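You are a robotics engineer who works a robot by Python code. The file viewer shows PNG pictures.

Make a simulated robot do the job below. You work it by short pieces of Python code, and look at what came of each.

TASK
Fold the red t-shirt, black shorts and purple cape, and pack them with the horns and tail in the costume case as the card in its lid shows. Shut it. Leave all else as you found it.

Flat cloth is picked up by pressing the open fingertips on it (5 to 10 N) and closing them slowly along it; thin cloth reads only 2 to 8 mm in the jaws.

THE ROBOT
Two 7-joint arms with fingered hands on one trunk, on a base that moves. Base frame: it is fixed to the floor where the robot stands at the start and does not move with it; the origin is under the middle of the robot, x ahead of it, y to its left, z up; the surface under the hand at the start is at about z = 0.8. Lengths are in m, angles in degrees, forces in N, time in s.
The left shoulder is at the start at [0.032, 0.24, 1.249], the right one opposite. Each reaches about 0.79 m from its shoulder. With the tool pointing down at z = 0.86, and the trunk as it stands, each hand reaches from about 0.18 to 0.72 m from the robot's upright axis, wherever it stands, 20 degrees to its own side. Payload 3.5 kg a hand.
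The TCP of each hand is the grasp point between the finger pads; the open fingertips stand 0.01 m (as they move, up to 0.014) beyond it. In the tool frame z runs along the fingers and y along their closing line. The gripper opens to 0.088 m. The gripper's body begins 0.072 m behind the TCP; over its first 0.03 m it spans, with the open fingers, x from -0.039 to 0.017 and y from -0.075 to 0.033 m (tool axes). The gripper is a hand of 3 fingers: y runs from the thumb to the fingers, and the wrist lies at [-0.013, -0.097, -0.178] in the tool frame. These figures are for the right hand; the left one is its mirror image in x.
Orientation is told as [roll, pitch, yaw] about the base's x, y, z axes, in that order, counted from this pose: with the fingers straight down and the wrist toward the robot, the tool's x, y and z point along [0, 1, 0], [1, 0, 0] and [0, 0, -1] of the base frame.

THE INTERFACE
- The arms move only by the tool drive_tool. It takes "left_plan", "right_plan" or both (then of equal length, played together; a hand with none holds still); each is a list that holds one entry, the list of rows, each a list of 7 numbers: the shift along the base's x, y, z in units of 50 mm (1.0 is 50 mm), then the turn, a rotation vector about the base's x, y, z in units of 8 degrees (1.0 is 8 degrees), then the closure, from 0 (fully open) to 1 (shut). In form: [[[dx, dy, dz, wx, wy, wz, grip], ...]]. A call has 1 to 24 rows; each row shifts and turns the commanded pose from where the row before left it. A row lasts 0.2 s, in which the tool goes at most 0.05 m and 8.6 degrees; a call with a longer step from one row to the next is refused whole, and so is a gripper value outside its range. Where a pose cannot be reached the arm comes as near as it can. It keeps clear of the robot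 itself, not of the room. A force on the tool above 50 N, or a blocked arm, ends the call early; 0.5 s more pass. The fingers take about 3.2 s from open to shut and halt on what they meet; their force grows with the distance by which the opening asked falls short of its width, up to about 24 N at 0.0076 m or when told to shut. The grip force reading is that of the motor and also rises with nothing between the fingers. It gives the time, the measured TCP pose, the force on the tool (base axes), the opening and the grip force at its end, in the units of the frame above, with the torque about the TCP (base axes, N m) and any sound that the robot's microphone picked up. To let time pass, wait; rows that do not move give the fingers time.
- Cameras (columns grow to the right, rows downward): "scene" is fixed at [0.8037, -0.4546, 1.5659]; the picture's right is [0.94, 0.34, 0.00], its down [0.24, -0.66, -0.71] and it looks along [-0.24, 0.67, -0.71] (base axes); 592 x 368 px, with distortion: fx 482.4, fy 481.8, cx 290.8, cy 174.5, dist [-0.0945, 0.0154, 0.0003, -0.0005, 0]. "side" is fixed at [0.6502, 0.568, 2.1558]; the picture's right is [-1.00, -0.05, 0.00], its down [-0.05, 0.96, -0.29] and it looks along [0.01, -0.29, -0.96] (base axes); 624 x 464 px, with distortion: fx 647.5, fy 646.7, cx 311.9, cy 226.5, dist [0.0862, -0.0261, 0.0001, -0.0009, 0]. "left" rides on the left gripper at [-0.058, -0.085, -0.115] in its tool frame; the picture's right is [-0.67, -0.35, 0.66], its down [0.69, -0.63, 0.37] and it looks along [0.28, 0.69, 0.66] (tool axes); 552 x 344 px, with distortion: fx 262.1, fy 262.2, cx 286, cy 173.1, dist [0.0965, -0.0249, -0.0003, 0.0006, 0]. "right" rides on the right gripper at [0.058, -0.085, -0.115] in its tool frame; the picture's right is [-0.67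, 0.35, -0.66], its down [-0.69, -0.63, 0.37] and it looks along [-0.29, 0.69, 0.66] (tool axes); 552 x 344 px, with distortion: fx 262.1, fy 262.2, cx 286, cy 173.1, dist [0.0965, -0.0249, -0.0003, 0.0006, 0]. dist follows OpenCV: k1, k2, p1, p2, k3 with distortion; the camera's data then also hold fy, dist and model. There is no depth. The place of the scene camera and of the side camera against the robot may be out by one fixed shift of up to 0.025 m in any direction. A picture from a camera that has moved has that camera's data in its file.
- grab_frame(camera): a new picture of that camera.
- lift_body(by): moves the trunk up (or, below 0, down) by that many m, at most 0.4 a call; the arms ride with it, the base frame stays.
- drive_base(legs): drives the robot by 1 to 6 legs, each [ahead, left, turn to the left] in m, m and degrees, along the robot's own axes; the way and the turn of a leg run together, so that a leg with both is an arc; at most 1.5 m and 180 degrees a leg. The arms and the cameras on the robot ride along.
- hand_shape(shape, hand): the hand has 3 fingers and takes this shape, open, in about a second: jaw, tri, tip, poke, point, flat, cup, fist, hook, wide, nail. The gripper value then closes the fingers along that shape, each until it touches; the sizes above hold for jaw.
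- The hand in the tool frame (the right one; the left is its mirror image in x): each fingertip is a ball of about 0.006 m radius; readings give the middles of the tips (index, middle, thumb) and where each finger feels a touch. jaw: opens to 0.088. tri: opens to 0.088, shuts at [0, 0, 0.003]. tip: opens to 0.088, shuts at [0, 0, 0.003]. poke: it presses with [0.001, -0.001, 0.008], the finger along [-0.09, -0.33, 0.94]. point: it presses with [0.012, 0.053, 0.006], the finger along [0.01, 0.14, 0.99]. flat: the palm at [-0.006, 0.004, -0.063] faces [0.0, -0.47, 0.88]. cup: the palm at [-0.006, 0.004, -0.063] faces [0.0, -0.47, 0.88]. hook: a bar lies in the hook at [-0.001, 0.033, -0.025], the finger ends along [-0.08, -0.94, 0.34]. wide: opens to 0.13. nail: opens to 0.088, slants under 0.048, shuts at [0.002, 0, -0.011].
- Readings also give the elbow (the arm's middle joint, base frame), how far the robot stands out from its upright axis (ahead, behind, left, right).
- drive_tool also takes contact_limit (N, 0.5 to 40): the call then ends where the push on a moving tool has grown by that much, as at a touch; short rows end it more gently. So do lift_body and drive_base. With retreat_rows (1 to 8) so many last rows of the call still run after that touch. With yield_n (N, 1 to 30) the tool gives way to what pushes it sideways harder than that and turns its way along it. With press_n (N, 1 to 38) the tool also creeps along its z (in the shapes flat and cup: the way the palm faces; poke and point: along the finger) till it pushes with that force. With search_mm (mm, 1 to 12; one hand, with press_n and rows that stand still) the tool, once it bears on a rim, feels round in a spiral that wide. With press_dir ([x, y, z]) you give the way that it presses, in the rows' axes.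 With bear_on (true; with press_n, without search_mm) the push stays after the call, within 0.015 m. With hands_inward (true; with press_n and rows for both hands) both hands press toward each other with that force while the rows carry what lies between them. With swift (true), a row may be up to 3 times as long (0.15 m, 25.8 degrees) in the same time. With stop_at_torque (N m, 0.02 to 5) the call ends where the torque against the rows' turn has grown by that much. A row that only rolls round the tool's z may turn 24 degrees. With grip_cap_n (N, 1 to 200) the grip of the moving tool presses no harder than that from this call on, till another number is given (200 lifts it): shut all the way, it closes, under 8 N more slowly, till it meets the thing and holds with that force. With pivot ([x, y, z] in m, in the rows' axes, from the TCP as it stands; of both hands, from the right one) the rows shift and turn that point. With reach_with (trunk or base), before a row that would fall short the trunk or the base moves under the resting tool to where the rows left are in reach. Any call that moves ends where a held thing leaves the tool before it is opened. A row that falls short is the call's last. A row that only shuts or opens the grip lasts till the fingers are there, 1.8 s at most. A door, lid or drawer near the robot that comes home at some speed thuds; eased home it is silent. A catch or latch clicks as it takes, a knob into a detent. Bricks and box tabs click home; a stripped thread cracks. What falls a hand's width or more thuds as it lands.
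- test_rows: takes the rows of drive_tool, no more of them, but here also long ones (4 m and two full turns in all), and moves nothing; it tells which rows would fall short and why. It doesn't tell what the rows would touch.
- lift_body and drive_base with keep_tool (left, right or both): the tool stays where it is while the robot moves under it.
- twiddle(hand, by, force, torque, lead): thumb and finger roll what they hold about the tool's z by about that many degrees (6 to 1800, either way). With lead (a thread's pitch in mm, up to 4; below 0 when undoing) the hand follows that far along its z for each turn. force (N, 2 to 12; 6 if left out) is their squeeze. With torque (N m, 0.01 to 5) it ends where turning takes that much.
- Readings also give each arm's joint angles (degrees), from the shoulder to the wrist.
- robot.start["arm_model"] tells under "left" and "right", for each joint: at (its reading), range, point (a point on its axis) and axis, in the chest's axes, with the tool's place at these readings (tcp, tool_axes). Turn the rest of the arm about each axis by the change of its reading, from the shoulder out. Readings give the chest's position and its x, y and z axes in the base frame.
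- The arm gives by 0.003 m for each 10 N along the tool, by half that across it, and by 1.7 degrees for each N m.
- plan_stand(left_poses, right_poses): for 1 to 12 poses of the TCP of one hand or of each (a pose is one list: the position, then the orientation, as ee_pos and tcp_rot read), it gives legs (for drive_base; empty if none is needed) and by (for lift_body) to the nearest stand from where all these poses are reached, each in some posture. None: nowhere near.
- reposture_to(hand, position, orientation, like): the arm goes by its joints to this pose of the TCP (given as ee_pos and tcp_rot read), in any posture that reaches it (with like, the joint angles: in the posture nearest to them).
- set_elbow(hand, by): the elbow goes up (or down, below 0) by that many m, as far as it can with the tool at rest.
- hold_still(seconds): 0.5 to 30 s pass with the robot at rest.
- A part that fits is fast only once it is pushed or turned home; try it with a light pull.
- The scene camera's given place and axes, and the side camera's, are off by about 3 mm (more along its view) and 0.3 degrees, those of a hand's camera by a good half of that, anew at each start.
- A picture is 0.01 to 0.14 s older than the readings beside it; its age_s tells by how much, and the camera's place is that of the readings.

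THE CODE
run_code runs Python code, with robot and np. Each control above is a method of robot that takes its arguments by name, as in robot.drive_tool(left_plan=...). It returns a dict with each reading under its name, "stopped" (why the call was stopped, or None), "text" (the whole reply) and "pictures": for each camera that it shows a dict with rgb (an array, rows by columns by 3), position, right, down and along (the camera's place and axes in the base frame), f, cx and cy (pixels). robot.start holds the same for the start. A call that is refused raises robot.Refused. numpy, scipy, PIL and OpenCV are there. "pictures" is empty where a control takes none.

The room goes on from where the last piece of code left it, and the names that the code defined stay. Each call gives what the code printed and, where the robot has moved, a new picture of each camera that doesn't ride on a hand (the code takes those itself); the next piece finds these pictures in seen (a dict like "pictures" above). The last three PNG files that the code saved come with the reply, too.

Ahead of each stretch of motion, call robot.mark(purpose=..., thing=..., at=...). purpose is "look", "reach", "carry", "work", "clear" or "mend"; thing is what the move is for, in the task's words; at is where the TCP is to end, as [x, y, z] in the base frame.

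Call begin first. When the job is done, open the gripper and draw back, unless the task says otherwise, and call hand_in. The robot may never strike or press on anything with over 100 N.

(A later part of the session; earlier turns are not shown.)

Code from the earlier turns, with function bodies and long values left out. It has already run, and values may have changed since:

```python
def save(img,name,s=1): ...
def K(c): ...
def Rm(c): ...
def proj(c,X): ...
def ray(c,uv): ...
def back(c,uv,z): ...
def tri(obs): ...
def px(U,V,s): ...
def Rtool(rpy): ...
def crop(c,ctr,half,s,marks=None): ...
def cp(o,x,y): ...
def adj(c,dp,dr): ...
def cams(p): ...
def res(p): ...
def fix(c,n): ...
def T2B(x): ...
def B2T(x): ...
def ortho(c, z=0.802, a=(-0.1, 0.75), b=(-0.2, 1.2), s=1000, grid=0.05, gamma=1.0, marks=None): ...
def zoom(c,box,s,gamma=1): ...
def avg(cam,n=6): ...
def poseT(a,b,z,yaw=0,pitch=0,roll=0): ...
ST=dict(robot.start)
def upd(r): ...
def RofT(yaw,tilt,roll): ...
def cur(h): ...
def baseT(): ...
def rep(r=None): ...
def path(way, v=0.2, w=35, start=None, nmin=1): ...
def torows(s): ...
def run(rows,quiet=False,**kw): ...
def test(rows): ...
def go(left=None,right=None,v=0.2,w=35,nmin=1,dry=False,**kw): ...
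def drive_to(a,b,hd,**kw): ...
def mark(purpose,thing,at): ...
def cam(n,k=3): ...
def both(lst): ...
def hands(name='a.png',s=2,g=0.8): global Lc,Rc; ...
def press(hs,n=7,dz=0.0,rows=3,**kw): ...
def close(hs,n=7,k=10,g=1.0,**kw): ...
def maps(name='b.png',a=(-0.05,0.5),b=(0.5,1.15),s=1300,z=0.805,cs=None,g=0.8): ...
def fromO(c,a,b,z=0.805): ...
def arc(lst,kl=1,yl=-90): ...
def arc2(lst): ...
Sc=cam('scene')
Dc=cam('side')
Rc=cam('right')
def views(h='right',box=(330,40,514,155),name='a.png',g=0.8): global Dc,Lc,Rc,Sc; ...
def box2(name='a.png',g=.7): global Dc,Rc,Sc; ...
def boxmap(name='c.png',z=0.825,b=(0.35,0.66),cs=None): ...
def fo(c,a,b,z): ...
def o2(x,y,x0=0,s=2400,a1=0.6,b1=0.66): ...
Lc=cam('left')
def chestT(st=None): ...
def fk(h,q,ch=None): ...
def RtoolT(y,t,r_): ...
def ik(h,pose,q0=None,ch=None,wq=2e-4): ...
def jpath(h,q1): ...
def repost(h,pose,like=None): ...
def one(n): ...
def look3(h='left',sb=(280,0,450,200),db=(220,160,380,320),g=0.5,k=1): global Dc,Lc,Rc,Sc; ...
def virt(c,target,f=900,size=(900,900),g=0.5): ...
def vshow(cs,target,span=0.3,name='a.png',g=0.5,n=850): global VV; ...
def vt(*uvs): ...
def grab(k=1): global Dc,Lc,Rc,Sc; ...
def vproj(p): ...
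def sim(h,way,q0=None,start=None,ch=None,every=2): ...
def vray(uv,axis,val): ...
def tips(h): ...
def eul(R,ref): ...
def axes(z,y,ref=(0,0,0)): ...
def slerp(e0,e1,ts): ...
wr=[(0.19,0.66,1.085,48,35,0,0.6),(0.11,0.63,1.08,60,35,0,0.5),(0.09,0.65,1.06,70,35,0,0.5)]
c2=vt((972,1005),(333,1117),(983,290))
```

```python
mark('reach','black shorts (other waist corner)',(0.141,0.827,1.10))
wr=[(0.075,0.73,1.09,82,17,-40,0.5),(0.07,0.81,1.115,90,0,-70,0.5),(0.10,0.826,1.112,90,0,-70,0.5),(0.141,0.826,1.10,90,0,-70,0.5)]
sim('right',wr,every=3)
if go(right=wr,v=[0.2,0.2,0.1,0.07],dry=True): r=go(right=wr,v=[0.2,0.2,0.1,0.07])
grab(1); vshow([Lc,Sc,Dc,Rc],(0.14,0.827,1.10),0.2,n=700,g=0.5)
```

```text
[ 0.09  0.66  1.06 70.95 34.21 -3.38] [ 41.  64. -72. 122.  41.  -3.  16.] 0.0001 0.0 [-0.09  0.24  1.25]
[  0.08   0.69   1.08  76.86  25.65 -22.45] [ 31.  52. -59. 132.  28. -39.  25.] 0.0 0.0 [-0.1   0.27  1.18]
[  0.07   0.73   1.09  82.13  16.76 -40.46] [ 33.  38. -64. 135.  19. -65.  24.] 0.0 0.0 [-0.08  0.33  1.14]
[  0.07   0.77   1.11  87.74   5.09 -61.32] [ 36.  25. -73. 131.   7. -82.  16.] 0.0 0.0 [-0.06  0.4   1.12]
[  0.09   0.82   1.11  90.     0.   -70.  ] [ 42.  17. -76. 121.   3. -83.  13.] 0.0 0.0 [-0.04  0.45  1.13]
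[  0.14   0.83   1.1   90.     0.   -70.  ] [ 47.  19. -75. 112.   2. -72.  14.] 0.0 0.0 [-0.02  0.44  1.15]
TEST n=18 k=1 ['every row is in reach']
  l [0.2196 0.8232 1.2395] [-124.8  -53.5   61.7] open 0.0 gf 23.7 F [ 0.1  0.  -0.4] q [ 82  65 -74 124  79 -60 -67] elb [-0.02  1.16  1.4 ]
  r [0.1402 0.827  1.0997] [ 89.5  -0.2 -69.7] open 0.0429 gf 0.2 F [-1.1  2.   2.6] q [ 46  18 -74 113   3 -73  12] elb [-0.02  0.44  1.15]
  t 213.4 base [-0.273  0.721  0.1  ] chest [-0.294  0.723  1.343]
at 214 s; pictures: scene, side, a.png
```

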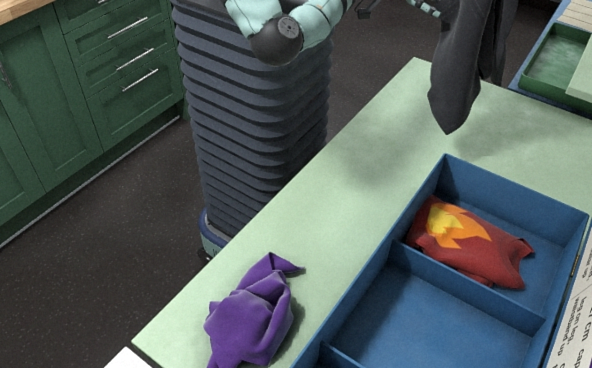

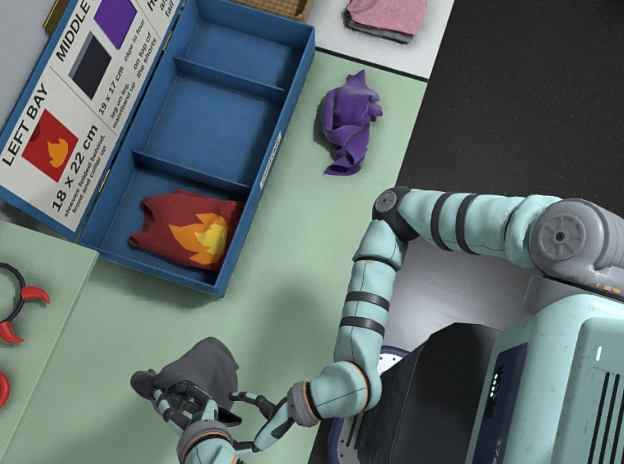

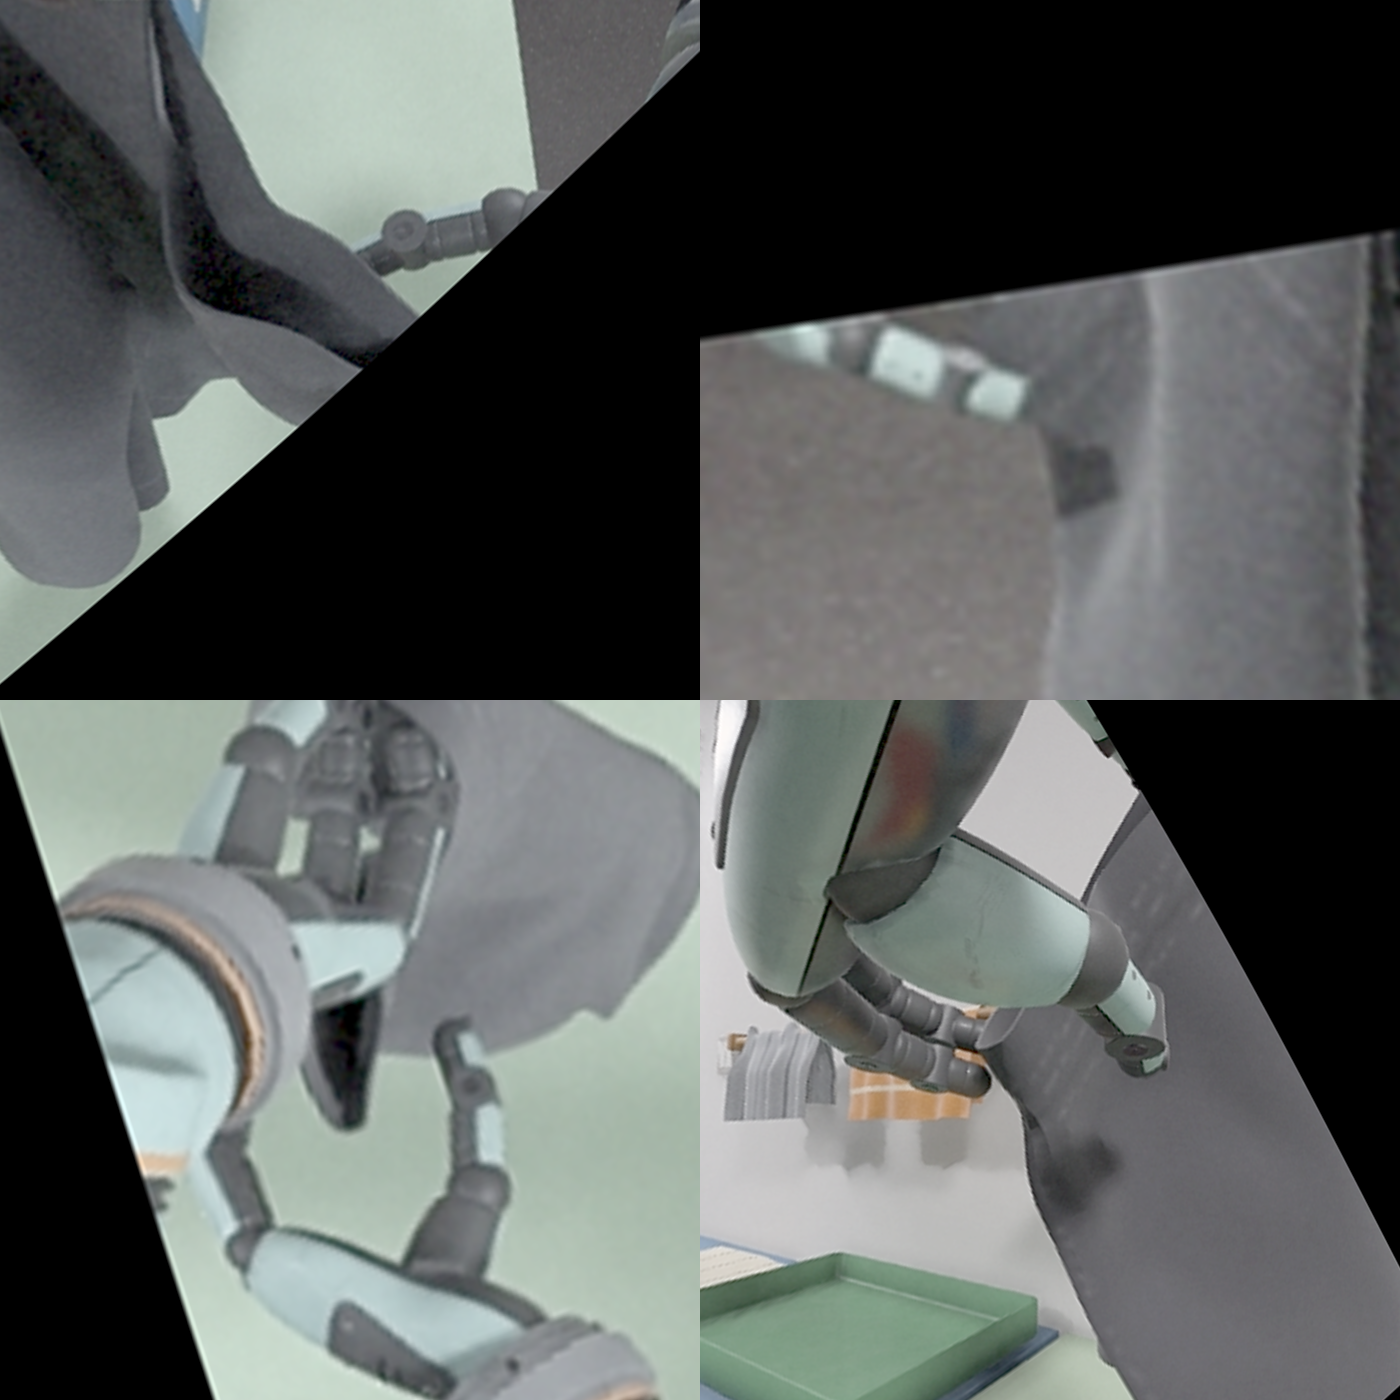

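```python
r=close(['right'],0,9)
def mir(e): return (-e[0],e[1],-e[2])
eL0=cur('left')[3:6]; eR0=cur('right')[3:6]
eL=axes((0.85,-0.25,-0.45),(-0.4,-0.55,-0.75),eL0); eR=np.array(mir(eL)); print(eL,RtoolT(*eL).round(2))
EL=slerp(eL0,eL,[.33,.66,1]);ER=slerp(eR0,eR,[.33,.66,1]);print(ER)
wl=[(0.23,0.86,1.22,*EL[0],1),(0.25,0.905,1.20,*EL[1],1),(0.27,0.94,1.18,*EL[2],1)]
wr=[(0.16,0.79,1.12,*ER[0],1),(0.21,0.765,1.15,*ER[1],1),(0.27,0.765,1.18,*ER[2],1)]
ql=sim('left',wl,every=3);qr=sim('right',wr,every=3)
go(left=wl,right=wr,dry=True)
eL2=axes((0.72,-0.2,-0.66),(-0.6,-0.45,-0.65),eL);print(eL2)
sim('left',[(0.33,0.95,1.08,*eL,1),(0.04,0.95,0.835,*eL2,1)],ql,start=wl[-1],every=3)
sim('right',[(0.33,0.76,1.08,*eR,1),(0.04,0.76,0.835,*mir(eL2),1)],qr,start=wr[-1],every=3)
```

```text
l [0.2198 0.8231 1.2393] [-124.8  -53.5   61.7] open 0.0 gf 23.9 F [ 0.1  0.  -0.4] q [ 82  65 -74 124  79 -60 -67] elb [-0.02  1.16  1.4 ]
  r [0.1403 0.827  1.0996] [ 89.5  -0.2 -69.7] open 0.0059 gf 23.7 F [-0.9  1.9  2.7] q [ 46  18 -74 113   3 -73  12] elb [-0.02  0.44  1.15]
  t 216.6 base [-0.273  0.721  0.1  ] chest [-0.294  0.723  1.343]
[-135.0211  -43.3331   51.4963] [[ 0.06 -0.51  0.86]
 [-0.82 -0.51 -0.25]
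 [ 0.57 -0.69 -0.45]]
[array([101.6866, -15.5917, -68.244 ]), array([115.7587, -30.263 , -62.9328]), array([135.0211, -43.3331, -51.4963])]
[   0.22    0.84    1.23 -126.56  -52.12   59.94] [ 80.  67. -74. 122.  82. -56. -73.] 0.0 0.0 [-0.03  1.17  1.4 ]
[   0.26    0.93    1.19 -133.85  -44.82   52.67] [  71.   74.  -71.  107.  109.  -50. -110.] 0.0001 0.0 [-0.06  1.2   1.38]
[   0.27    0.94    1.18 -135.02  -43.33   51.5 ] [  69.   73.  -70.  103.  114.  -52. -116.] 0.0 0.0 [-0.06  1.2   1.37]
[  0.14   0.82   1.1   91.42  -2.84 -69.64] [ 48.  20. -74. 114.   7. -72.  10.] 0.0 0.0 [-0.01  0.44  1.16]
[  0.17   0.78   1.12 104.02 -18.28 -67.71] [ 64.  33. -77. 118.  29. -63.  -6.] 0.0 0.0 [0.03 0.39 1.25]
[  0.22   0.76   1.16 118.88 -32.8  -61.42] [ 85.  40. -87. 108.  56. -45. -35.] 0.0001 0.0 [0.05 0.39 1.36]
[  0.27   0.76   1.18 135.02 -43.33 -51.5 ] [ 94.  37. -90.  92.  92. -45. -75.] 0.0001 0.0 [0.06 0.43 1.4 ]
TEST n=10 k=1 ['every row is in reach']
[-146.8831  -36.8016   34.2339]
[   0.28    0.94    1.17 -135.02  -43.33   51.5 ] [  68.   71.  -70.   99.  114.  -51. -119.] 0.0 0.0 [-0.05  1.2   1.36]
[   0.33    0.95    1.09 -135.02  -43.33   51.5 ] [  62.   59.  -69.   81.  116.  -49. -133.] 0.0 0.0 [-0.02  1.16  1.31]
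[   0.32    0.95    1.03 -135.54  -43.05   50.74] [  56.   55.  -69.   76.  113.  -44. -139.] 0.0 0.0 [-0.02  1.15  1.27]
[   0.29    0.95    0.96 -137.43  -42.01   47.99] [  51.   53.  -72.   77.  108.  -39. -140.] 0.0 0.0 [-0.04  1.16  1.25]
[   0.22    0.95    0.91 -140.5   -40.31   43.52] [  45.   56.  -77.   85.   97.  -32. -132.] 0.0 0.0 [-0.06  1.17  1.23]
[   0.11    0.95    0.86 -144.55  -38.08   37.62] [  34.   59.  -79.   98.   72.  -30. -113.] 0.0001 0.1 [-0.11  1.19  1.21]
[   0.04    0.95    0.84 -146.88  -36.8    34.23] [  24.   61.  -76.  105.   58.  -33. -103.] 0.0 0.0 [-0.15  1.2   1.2 ]
[  0.28   0.76   1.17 135.02 -43.33 -51.5 ] [ 92.  35. -90.  89.  92. -44. -78.] 0.0 0.0 [0.06 0.43 1.39]
[  0.33   0.76   1.09 135.02 -43.33 -51.5 ] [ 83.  27. -88.  70.  95. -39. -96.] 0.0 0.0 [0.06 0.46 1.33]
[  0.32   0.76   1.03 135.54 -43.05 -50.74] [ 76.  22. -90.  65.  91. -34. -99.] 0.0 0.0 [0.06 0.47 1.29]
[  0.29   0.76   0.96 137.43 -42.   -47.99] [ 71.  20. -93.  65.  82. -31. -94.] 0.0 0.0 [0.05 0.47 1.26]
[  0.22   0.76   0.91 140.51 -40.31 -43.51] [ 64.  20. -94.  73.  65. -34. -78.] 0.0001 0.0 [0.03 0.46 1.22]
[  0.11   0.76   0.86 144.56 -38.08 -37.62] [ 52.  21. -93.  85.  49. -45. -61.] 0.0 0.0 [-0.    0.44  1.17]
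[  0.04   0.76   0.83 146.88 -36.8  -34.23] [ 45.  20. -94.  91.  42. -53. -54.] 0.0 0.0 [-0.03  0.43  1.14]
at 217 s; pictures: scene, side
```

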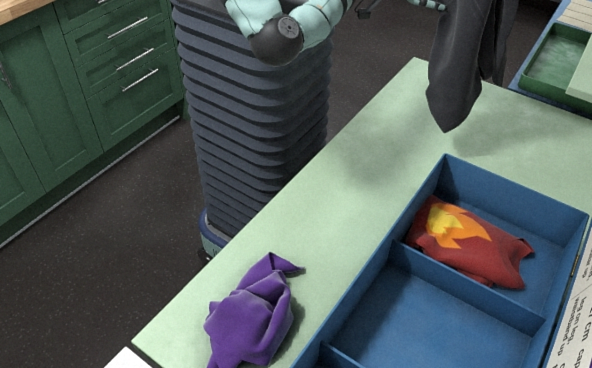

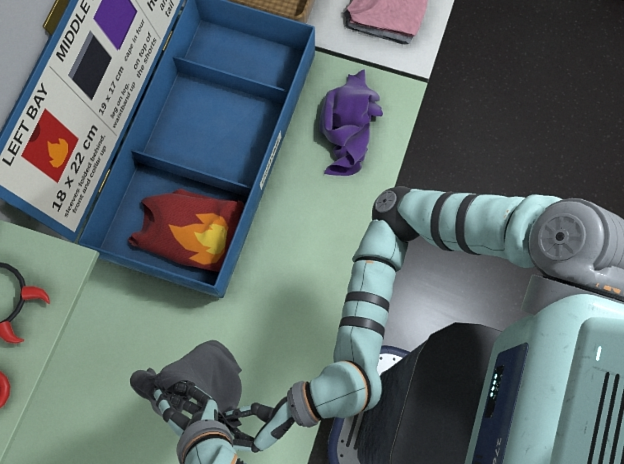

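```python
mark('work','black shorts (spread out)',(0.27,0.85,1.18))
r=go(left=wl,right=wr,v=0.12,w=25)
grab(1); vshow([Lc,Sc,Dc,Rc],(0.28,0.85,1.05),0.5,n=700,g=0.5)
```

```text
l [0.2696 0.9397 1.1797] [-134.8  -43.5   51.7] open 0.0 gf 23.8 F [0.1 0.3 0.3] q [  70   74  -72  104  113  -50 -116] elb [-0.06  1.2   1.37]
  r [0.2705 0.7646 1.1803] [135.4 -43.2 -51.5] open 0.0051 gf 24.0 F [-2.3  1.8  1.8] q [100  37 -97  93  94 -38 -76] elb [0.05 0.43 1.43]
  t 220.4 base [-0.273  0.721  0.1  ] chest [-0.293  0.723  1.345]
at 221 s; pictures: scene, side, a.png
```

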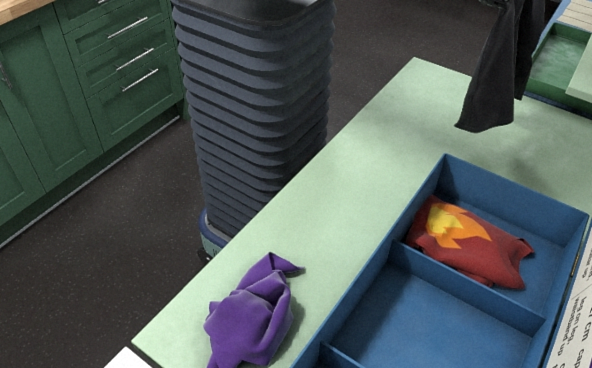

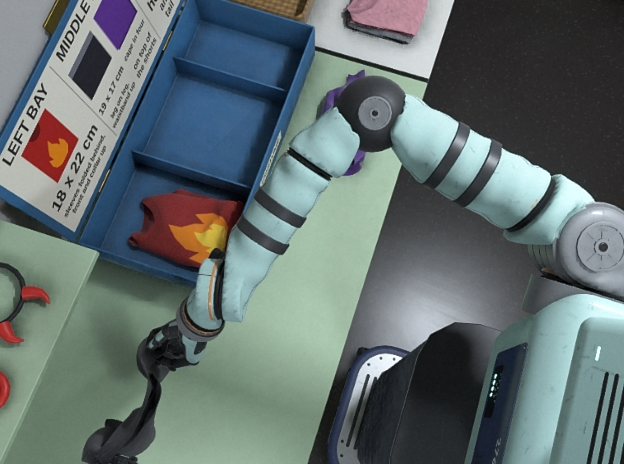

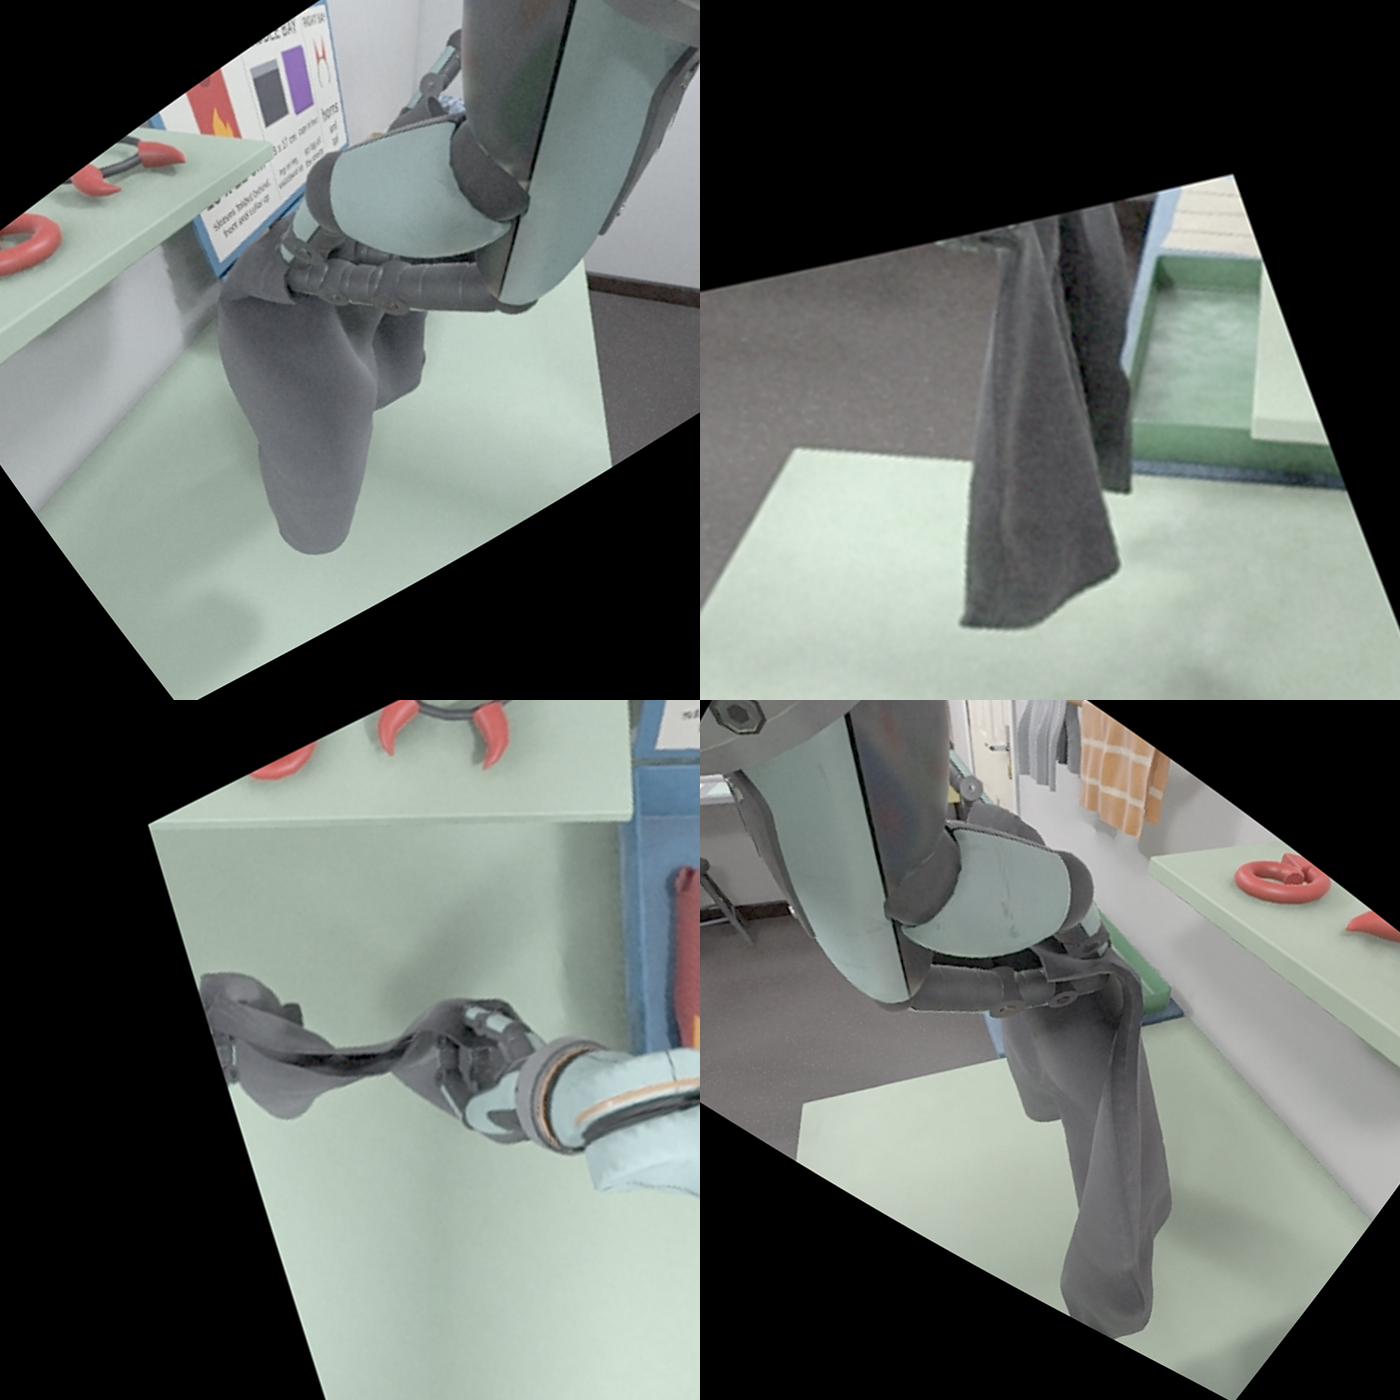

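```python
vt((965,625),(1070,1315))
for zz,yy in [((0.6,0.15,-0.78),(-0.8,0,-0.6)),((0.45,0.1,-0.88),(-0.88,-0.2,-0.45)),((0.6,0.0,-0.8),(-0.78,-0.2,-0.58))]:
    eL1=axes(zz,yy,eL);print(eL1)
    wl=[(0.28,0.948,1.14,*eL1,1)];wr=[(0.28,0.757,1.14,*mir(eL1),1)]
    sim('left',wl,every=9);sim('right',wr,every=9)
    go(left=wl+[(0.32,0.948,1.07,*eL1,1),(0.04,0.948,0.835,*eL1,1)],right=wr+[(0.32,0.757,1.07,*mir(eL1),1),(0.04,0.757,0.835,*mir(eL1),1)],dry=True)
```

```text
[0.2475 0.7205 0.9027] [[np.float64(9.8), np.float64(-2.7)], [np.float64(-7.2), np.float64(7.2)]]
[-180.1313  -37.5527   -8.7468]
[   0.27    0.94    1.18 -138.04  -43.08   47.38] [  72.   72.  -73.  101.  116.  -54. -115.] 0.0 0.0 [-0.05  1.2   1.38]
[   0.28    0.95    1.14 -180.13  -37.55   -8.75] [  91.   49.  -93.   79.  127.  -96. -100.] 0.0 0.0 [0.03 1.09 1.4 ]
[  0.27   0.76   1.18 138.6  -42.8  -47.2 ] [ 99.  35. -96.  90. 101. -42. -81.] 0.0 0.0 [0.06 0.44 1.43]
[  0.28   0.76   1.14 180.13 -37.55   8.75] [ 100.    3.  -98.   36.  142. -101.  -94.] 0.0001 0.0 [0.05 0.6  1.38]
TEST n=25 k=2 ['right hand would fall short: row 6, 7, 8, 9, 10 (row 6: the arm is stretched; short by 0.047 m and 0.0 degrees; another posture of the arm reaches the last pose; with reach_with the robot looks for a place from which the rows are in reach)']
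[-167.1929  -27.647     0.1292]
[   0.27    0.94    1.18 -137.11  -42.37   48.02] [  72.   72.  -73.  101.  116.  -54. -115.] 0.0 0.0 [-0.05  1.2   1.38]
[   0.28    0.95    1.14 -167.19  -27.65    0.13] [  89.   47.  -91.   66.  142. -102. -101.] 0.0 0.0 [0.04 1.08 1.39]
[  0.27   0.76   1.18 137.67 -42.09 -47.83] [ 99.  36. -96.  90. 101. -41. -80.] 0.0 0.0 [0.06 0.44 1.43]
[  0.28   0.76   1.14 167.19 -27.65  -0.13] [  97.   -3.  -91.   16.  152. -111.  -96.] 0.0012 0.4 [0.04 0.62 1.36]
TEST n=25 k=2 ['right hand would fall short: row 5, 6, 7, 8, 9, 10 (row 5: the arm is stretched; short by 0.018 m and 1.0 degrees; another posture of the arm reaches the last pose; with reach_with the robot looks for a place from which the rows are in reach)']
[-165.5761  -35.9931    8.5954]
[   0.27    0.94    1.18 -137.88  -42.75   47.39] [  72.   72.  -73.  101.  116.  -54. -115.] 0.0 0.0 [-0.05  1.2   1.38]
[   0.28    0.95    1.14 -165.58  -35.99    8.6 ] [  85.   55.  -86.   80.  130.  -88. -105.] 0.0 0.0 [0.02 1.12 1.39]
[  0.27   0.76   1.18 138.42 -42.48 -47.21] [ 99.  35. -96.  89. 101. -42. -81.] 0.0001 0.0 [0.06 0.44 1.43]
[  0.28   0.76   1.14 165.58 -35.99  -8.6 ] [ 98.  15. -94.  52. 138. -85. -94.] 0.0001 0.0 [0.06 0.54 1.39]
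TEST n=23 k=1 ['right hand would fall short: row 10, 11 (row 10: the arm is stretched; short by 0.008 m and 0.0 degrees; another posture of the arm reaches the last pose; with reach_with the robot looks for a place from which the rows are in reach)']
at 224 s; pictures: scene, side
```

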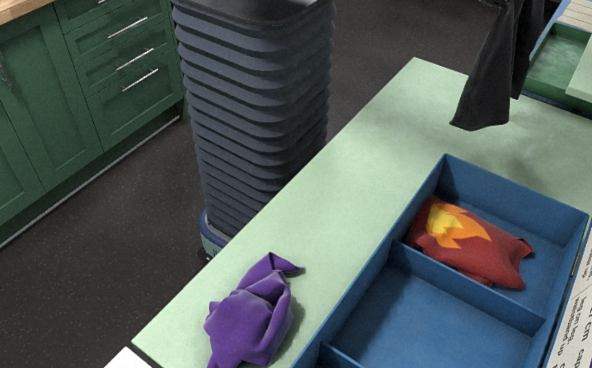

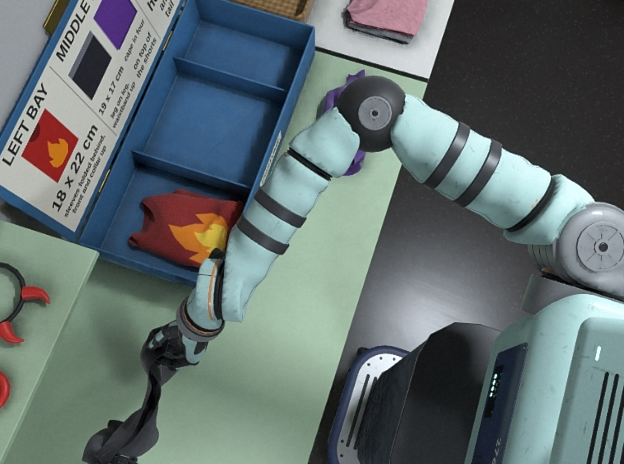

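```python
eL1=np.array([-176,-42,-6.]);
wl=[(0.265,0.947,1.12,*eL1,1)];wr=[(0.265,0.757,1.12,*mir(eL1),1)]
if go(left=wl+[(0.265,0.947,1.07,*eL1,1),(0.02,0.947,0.835,*eL1,1)],right=wr+[(0.265,0.757,1.07,*mir(eL1),1),(0.02,0.757,0.835,*mir(eL1),1)],dry=True):
    r=go(left=wl,right=wr,v=0.12,w=25)
grab(1); vshow([Lc,Sc,Dc,Rc],(0.28,0.85,0.98),0.5,n=700,g=0.5)
```

```text
TEST n=23 k=1 ['every row is in reach']
  l [0.2656 0.9472 1.1207] [-176.3  -41.7   -6.5] open 0.0 gf 24.4 F [ 0.6 -0.3  1.3] q [ 88  53 -93  88 118 -88 -93] elb [0.02 1.1  1.4 ]
  r [0.2647 0.7577 1.1202] [175.9 -42.1   6.1] open 0.0051 gf 23.8 F [-1.5  1.2  1.9] q [ 102   10 -102   55  134  -87  -86] elb [0.05 0.57 1.4 ]
  t 227.7 base [-0.273  0.721  0.1  ] chest [-0.293  0.723  1.345]
at 228 s; pictures: scene, side, a.png
```

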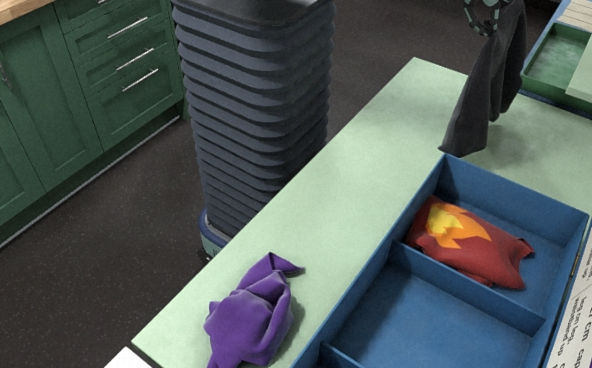

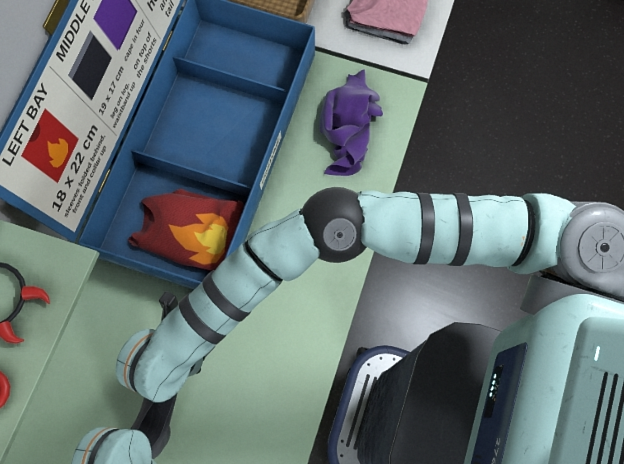

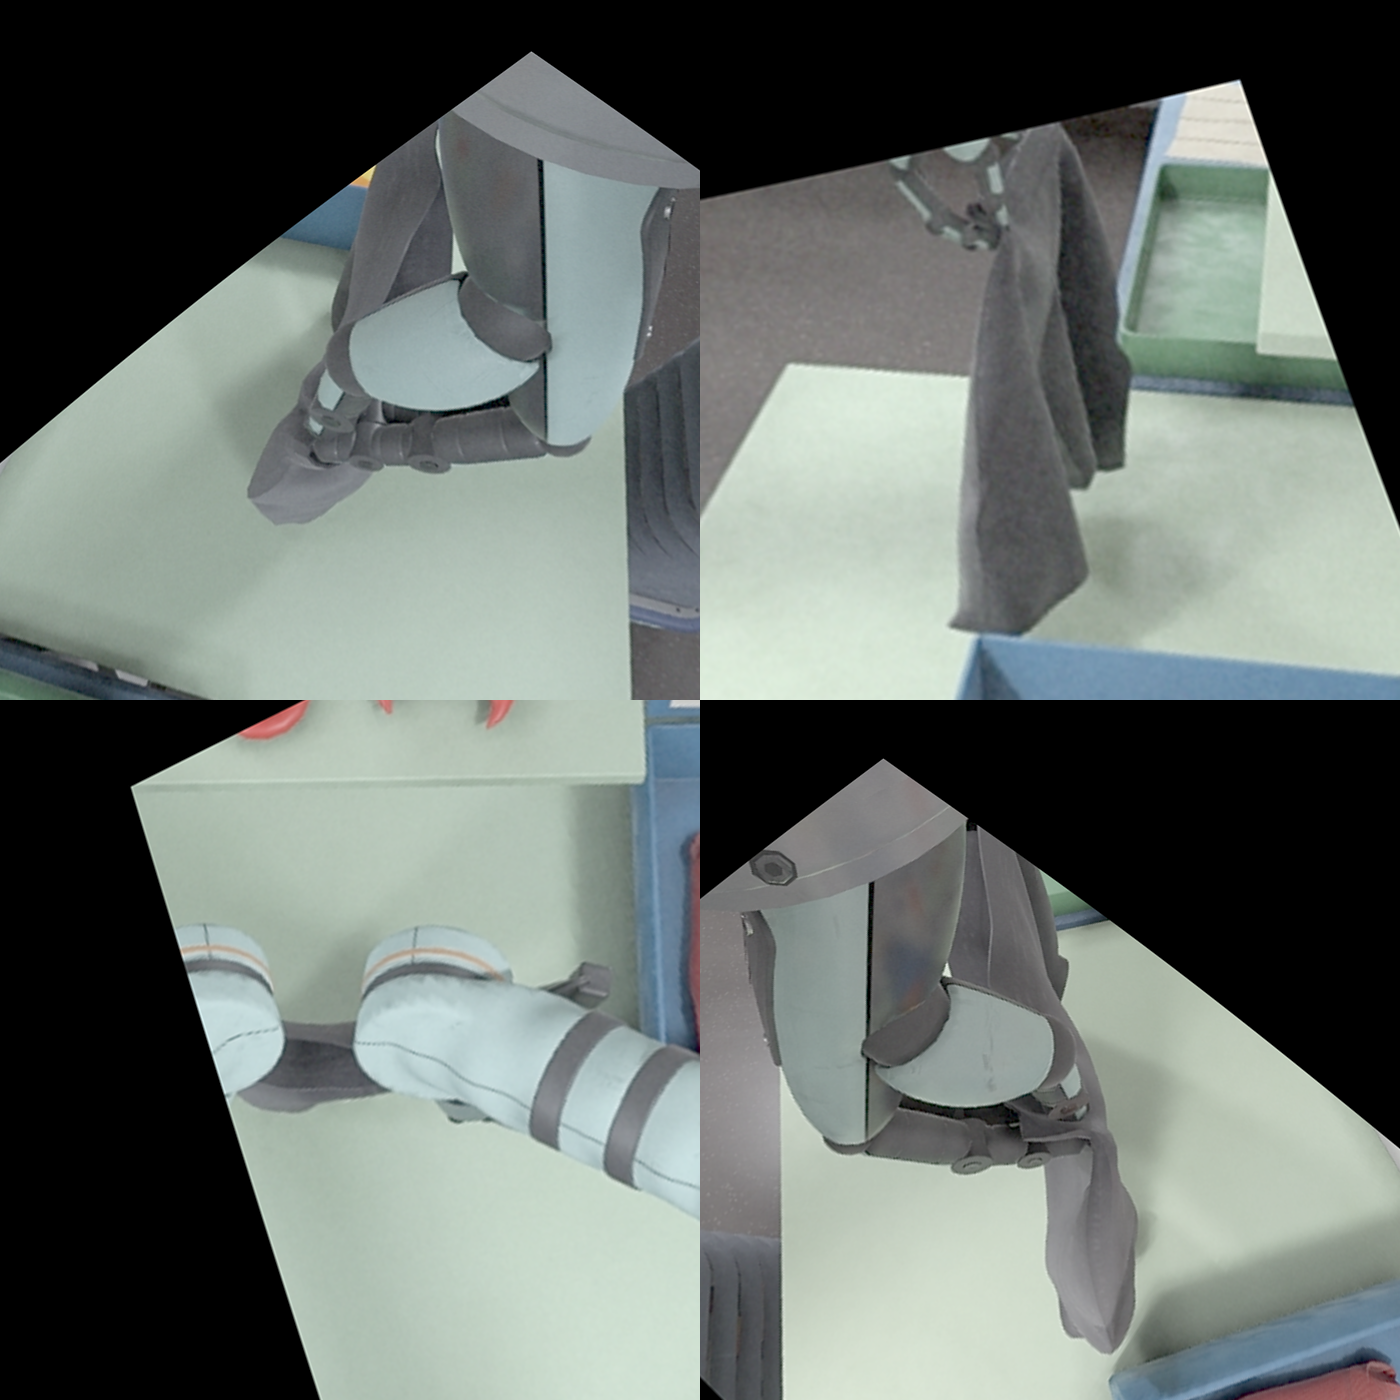

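```python
def both(pts,bl,br,g=1):
    return [(a,bl,z,*e,g) for a,z,e in pts],[(a,br,z,*mir(e),g) for a,z,e in pts]
eA=np.array([-176,-52,-6.]);eB=np.array([-176,-46,-6.])
pts=[(0.31,1.105,eA),(0.30,1.07,eA),(0.24,1.0,eA),(0.13,0.895,eB),(0.035,0.828,eB)]
wl,wr=both(pts,0.952,0.762)
mark('work','black shorts (lay flat)',(0.035,0.857,0.828))
if go(left=wl,right=wr,v=0.12,dry=True): r=go(left=wl,right=wr,v=[0.08,0.08,0.12,0.12,0.1])
grab(1); maps('a.png',a=(-0.05,0.45),b=(0.6,1.12),s=1500,g=0.5); hands('b.png',1.6,0.5)
```

```text
TEST n=20 k=1 ['every row is in reach']
  l [0.0339 0.9518 0.8279] [-175.6  -46.    -5.6] open 0.0 gf 23.8 F [-0.4  0.4  2.1] q [  50   46 -106  106   52  -70  -56] elb [-0.04  1.13  1.21]
  r [0.0348 0.7619 0.8282] [176.1 -46.1   5.9] open 0.0051 gf 23.9 F [-0.9  0.9  0.9] q [  62   -1 -109   74   76  -77  -45] elb [-0.    0.56  1.18]
  t 233.7 base [-0.273  0.721  0.1  ] chest [-0.295  0.723  1.344]
at 234 s; pictures: scene, side, a.png, b.png
```

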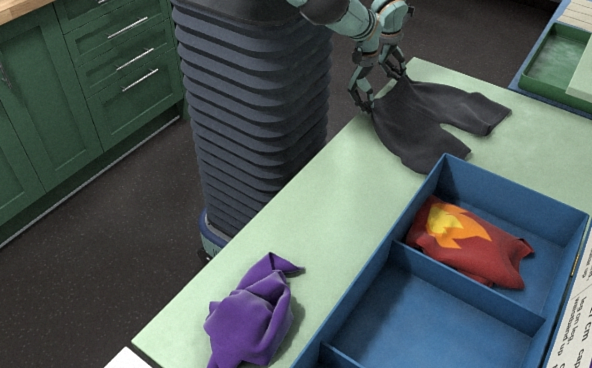

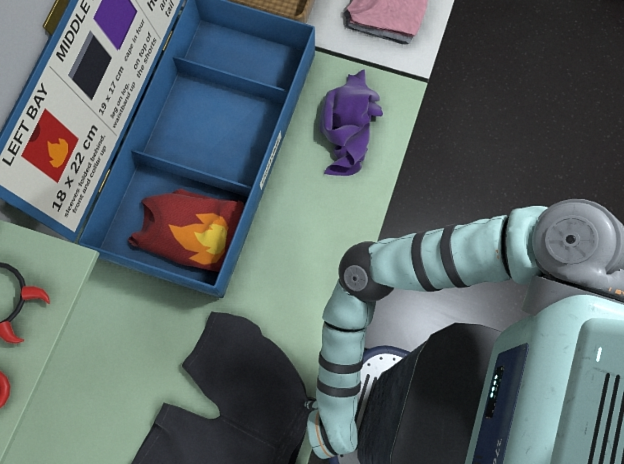

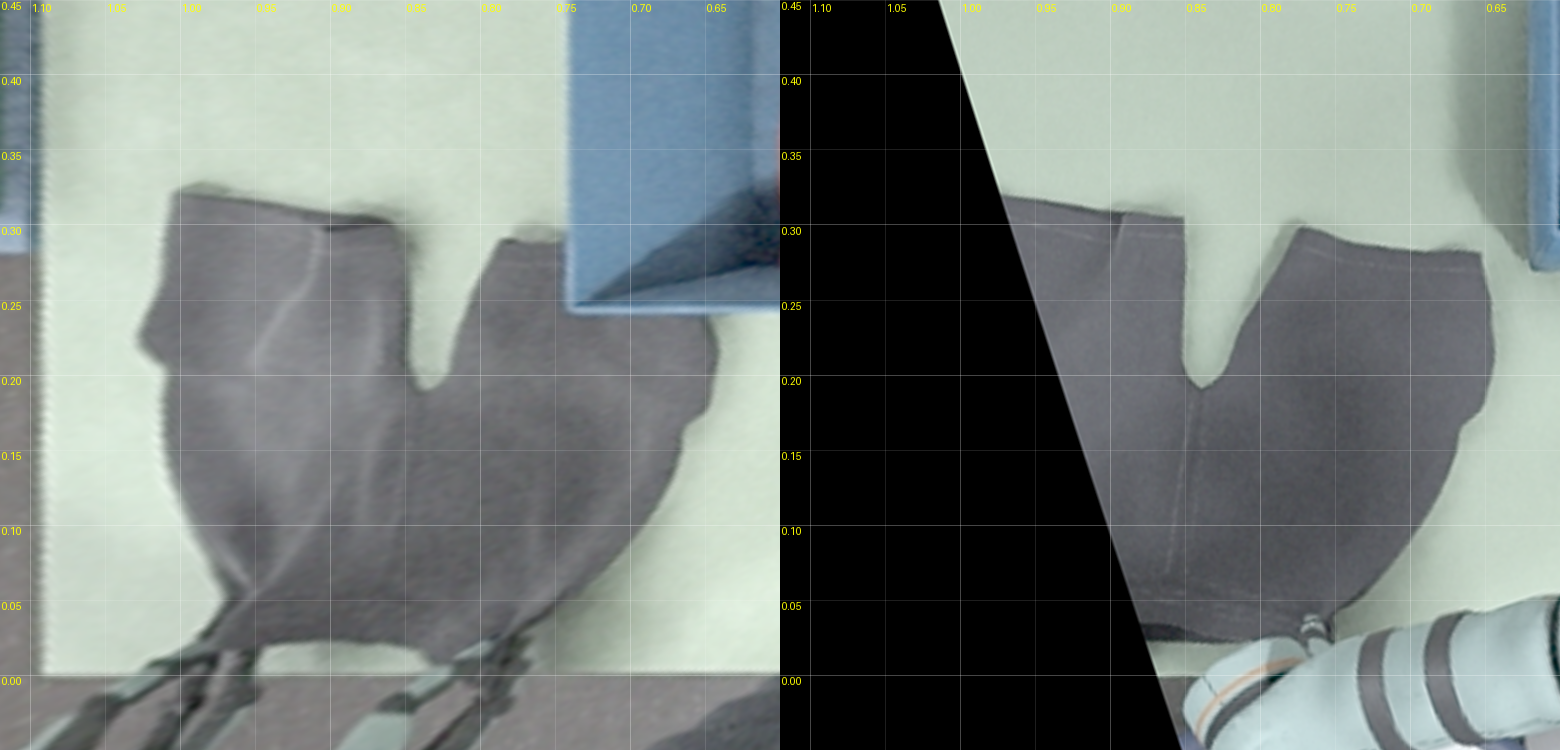

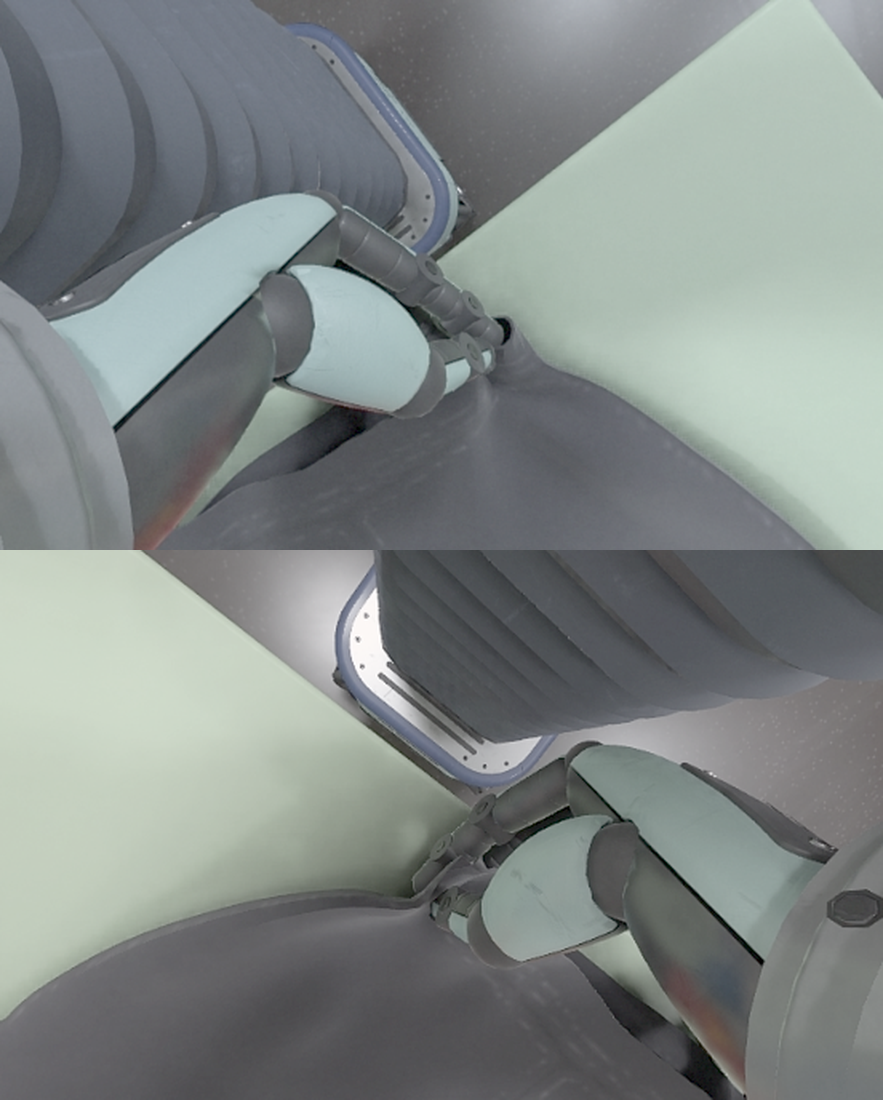

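```python
mark('clear','black shorts',(0.0,0.86,0.88))
wl,wr=both([(0.035,0.828,eB)],0.952,0.762,0.72)
r=go(left=wl,right=wr,nmin=5,quiet=True)
wl,wr=both([(0.015,0.838,eB),(-0.01,0.875,eB)],0.952,0.762,0.7)
eLh=np.array([-95,0,22.]);eRh=np.array([108,-5,0.])
EL=slerp(eB,eLh,[.4,1]);ER=slerp(mir(eB),eRh,[.4,1])
wl+=[(0.04,0.99,0.97,*EL[0],0.6),(0.2,1.02,1.08,*EL[1],0.5)]
wr+=[(0.02,0.80,0.97,*ER[0],0.6),(0.06,0.88,1.08,*ER[1],0.5)]
sim('left',wl,every=4);sim('right',wr,every=4)
if go(left=wl,right=wr,dry=True):
    r=go(left=wl[:2],right=wr[:2],v=0.08,quiet=True)
    mark('reach','black shorts (left side seam)',(0.265,1.01,0.812))
    r=go(left=wl[2:],right=wr[2:])
    r=upd(robot.lift_body(by=-0.17));rep(r)
grab(2); maps('a.png',a=(-0.05,0.40),b=(0.6,1.12),s=1500,g=0.5,cs=(Sc,Dc,Lc,Rc))
```

```text
[   0.02    0.95    0.84 -175.97  -46.     -5.97] [  49.   47. -107.  110.   51.  -72.  -53.] 0.0 0.0 [-0.04  1.14  1.21]
[   0.      0.97    0.92 -162.55  -41.85    2.62] [  55.   63. -103.  129.   59.  -72.  -50.] 0.0 0.0 [-0.06  1.19  1.28]
[   0.05    0.99    0.98 -130.77  -29.16   17.06] [ 61.  79. -96. 126.  81. -48. -63.] 0.0 0.0 [-0.1   1.23  1.35]
[   0.12    1.01    1.04 -109.67  -14.93   20.81] [ 64.  83. -88. 114. 116. -43. -77.] 0.0 0.0 [-0.11  1.23  1.37]
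[  0.2    1.02   1.08 -95.    -0.    22.  ] [ 61.  79. -78.  95. 143. -48. -86.] 0.0 0.0 [-0.09  1.22  1.35]
[  0.02   0.76   0.84 176.01 -46.01   5.99] [  62.   -1. -109.   77.   76.  -79.  -41.] 0.0 0.0 [0.   0.56 1.19]
[  0.     0.78   0.93 162.15 -39.39   0.55] [ 72.   5. -99.  94.  89. -85. -27.] 0.0 0.0 [0.03 0.54 1.24]
[  0.03   0.82   1.   134.92 -24.43  -3.61] [ 74.  10. -86.  91. 101. -80. -19.] 0.0 0.0 [0.05 0.53 1.26]
[  0.05   0.86   1.06 114.67 -10.44  -1.83] [ 76.  12. -76.  87. 106. -74.  -9.] 0.0 0.0 [0.05 0.52 1.28]
[  0.06   0.88   1.08 108.    -5.     0.  ] [ 76.  11. -73.  85. 107. -70.  -6.] 0.0 0.0 [0.05 0.52 1.28]
TEST n=17 k=1 ['every row is in reach']
  l [0.1998 1.0201 1.0803] [-94.9   0.2  22. ] open 0.0424 gf 0.1 F [ 0.4 -0.1  1.7] q [ 63  80 -81  96 145 -46 -87] elb [-0.09  1.22  1.36]
  r [0.0601 0.8806 1.0796] [107.9  -4.6   0.2] open 0.0429 gf 0.0 F [-0.5  1.3 -0.8] q [ 76  12 -73  86 107 -70  -5] elb [0.05 0.52 1.28]
  t 240.9 base [-0.273  0.721  0.1  ] chest [-0.294  0.724  1.343]
  l [0.1992 1.0204 0.9111] [-95.    0.2  22. ] open 0.0424 gf 0.1 F [0.1 0.7 0.6] q [ 35  79 -37 104 128 -61 -68] elb [-0.11  1.24  1.12]
  r [0.0591 0.8803 0.9104] [107.9  -4.7   0.1] open 0.0429 gf 0.1 F [ 0.4  1.8 -0.8] q [ 82  14 -74  94 102 -69   3] elb [0.09 0.52 1.1 ]
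  t 243.6 base [-0.273  0.721  0.1  ] chest [-0.261  0.724  1.171]
at 244 s; pictures: scene, side, a.png
```

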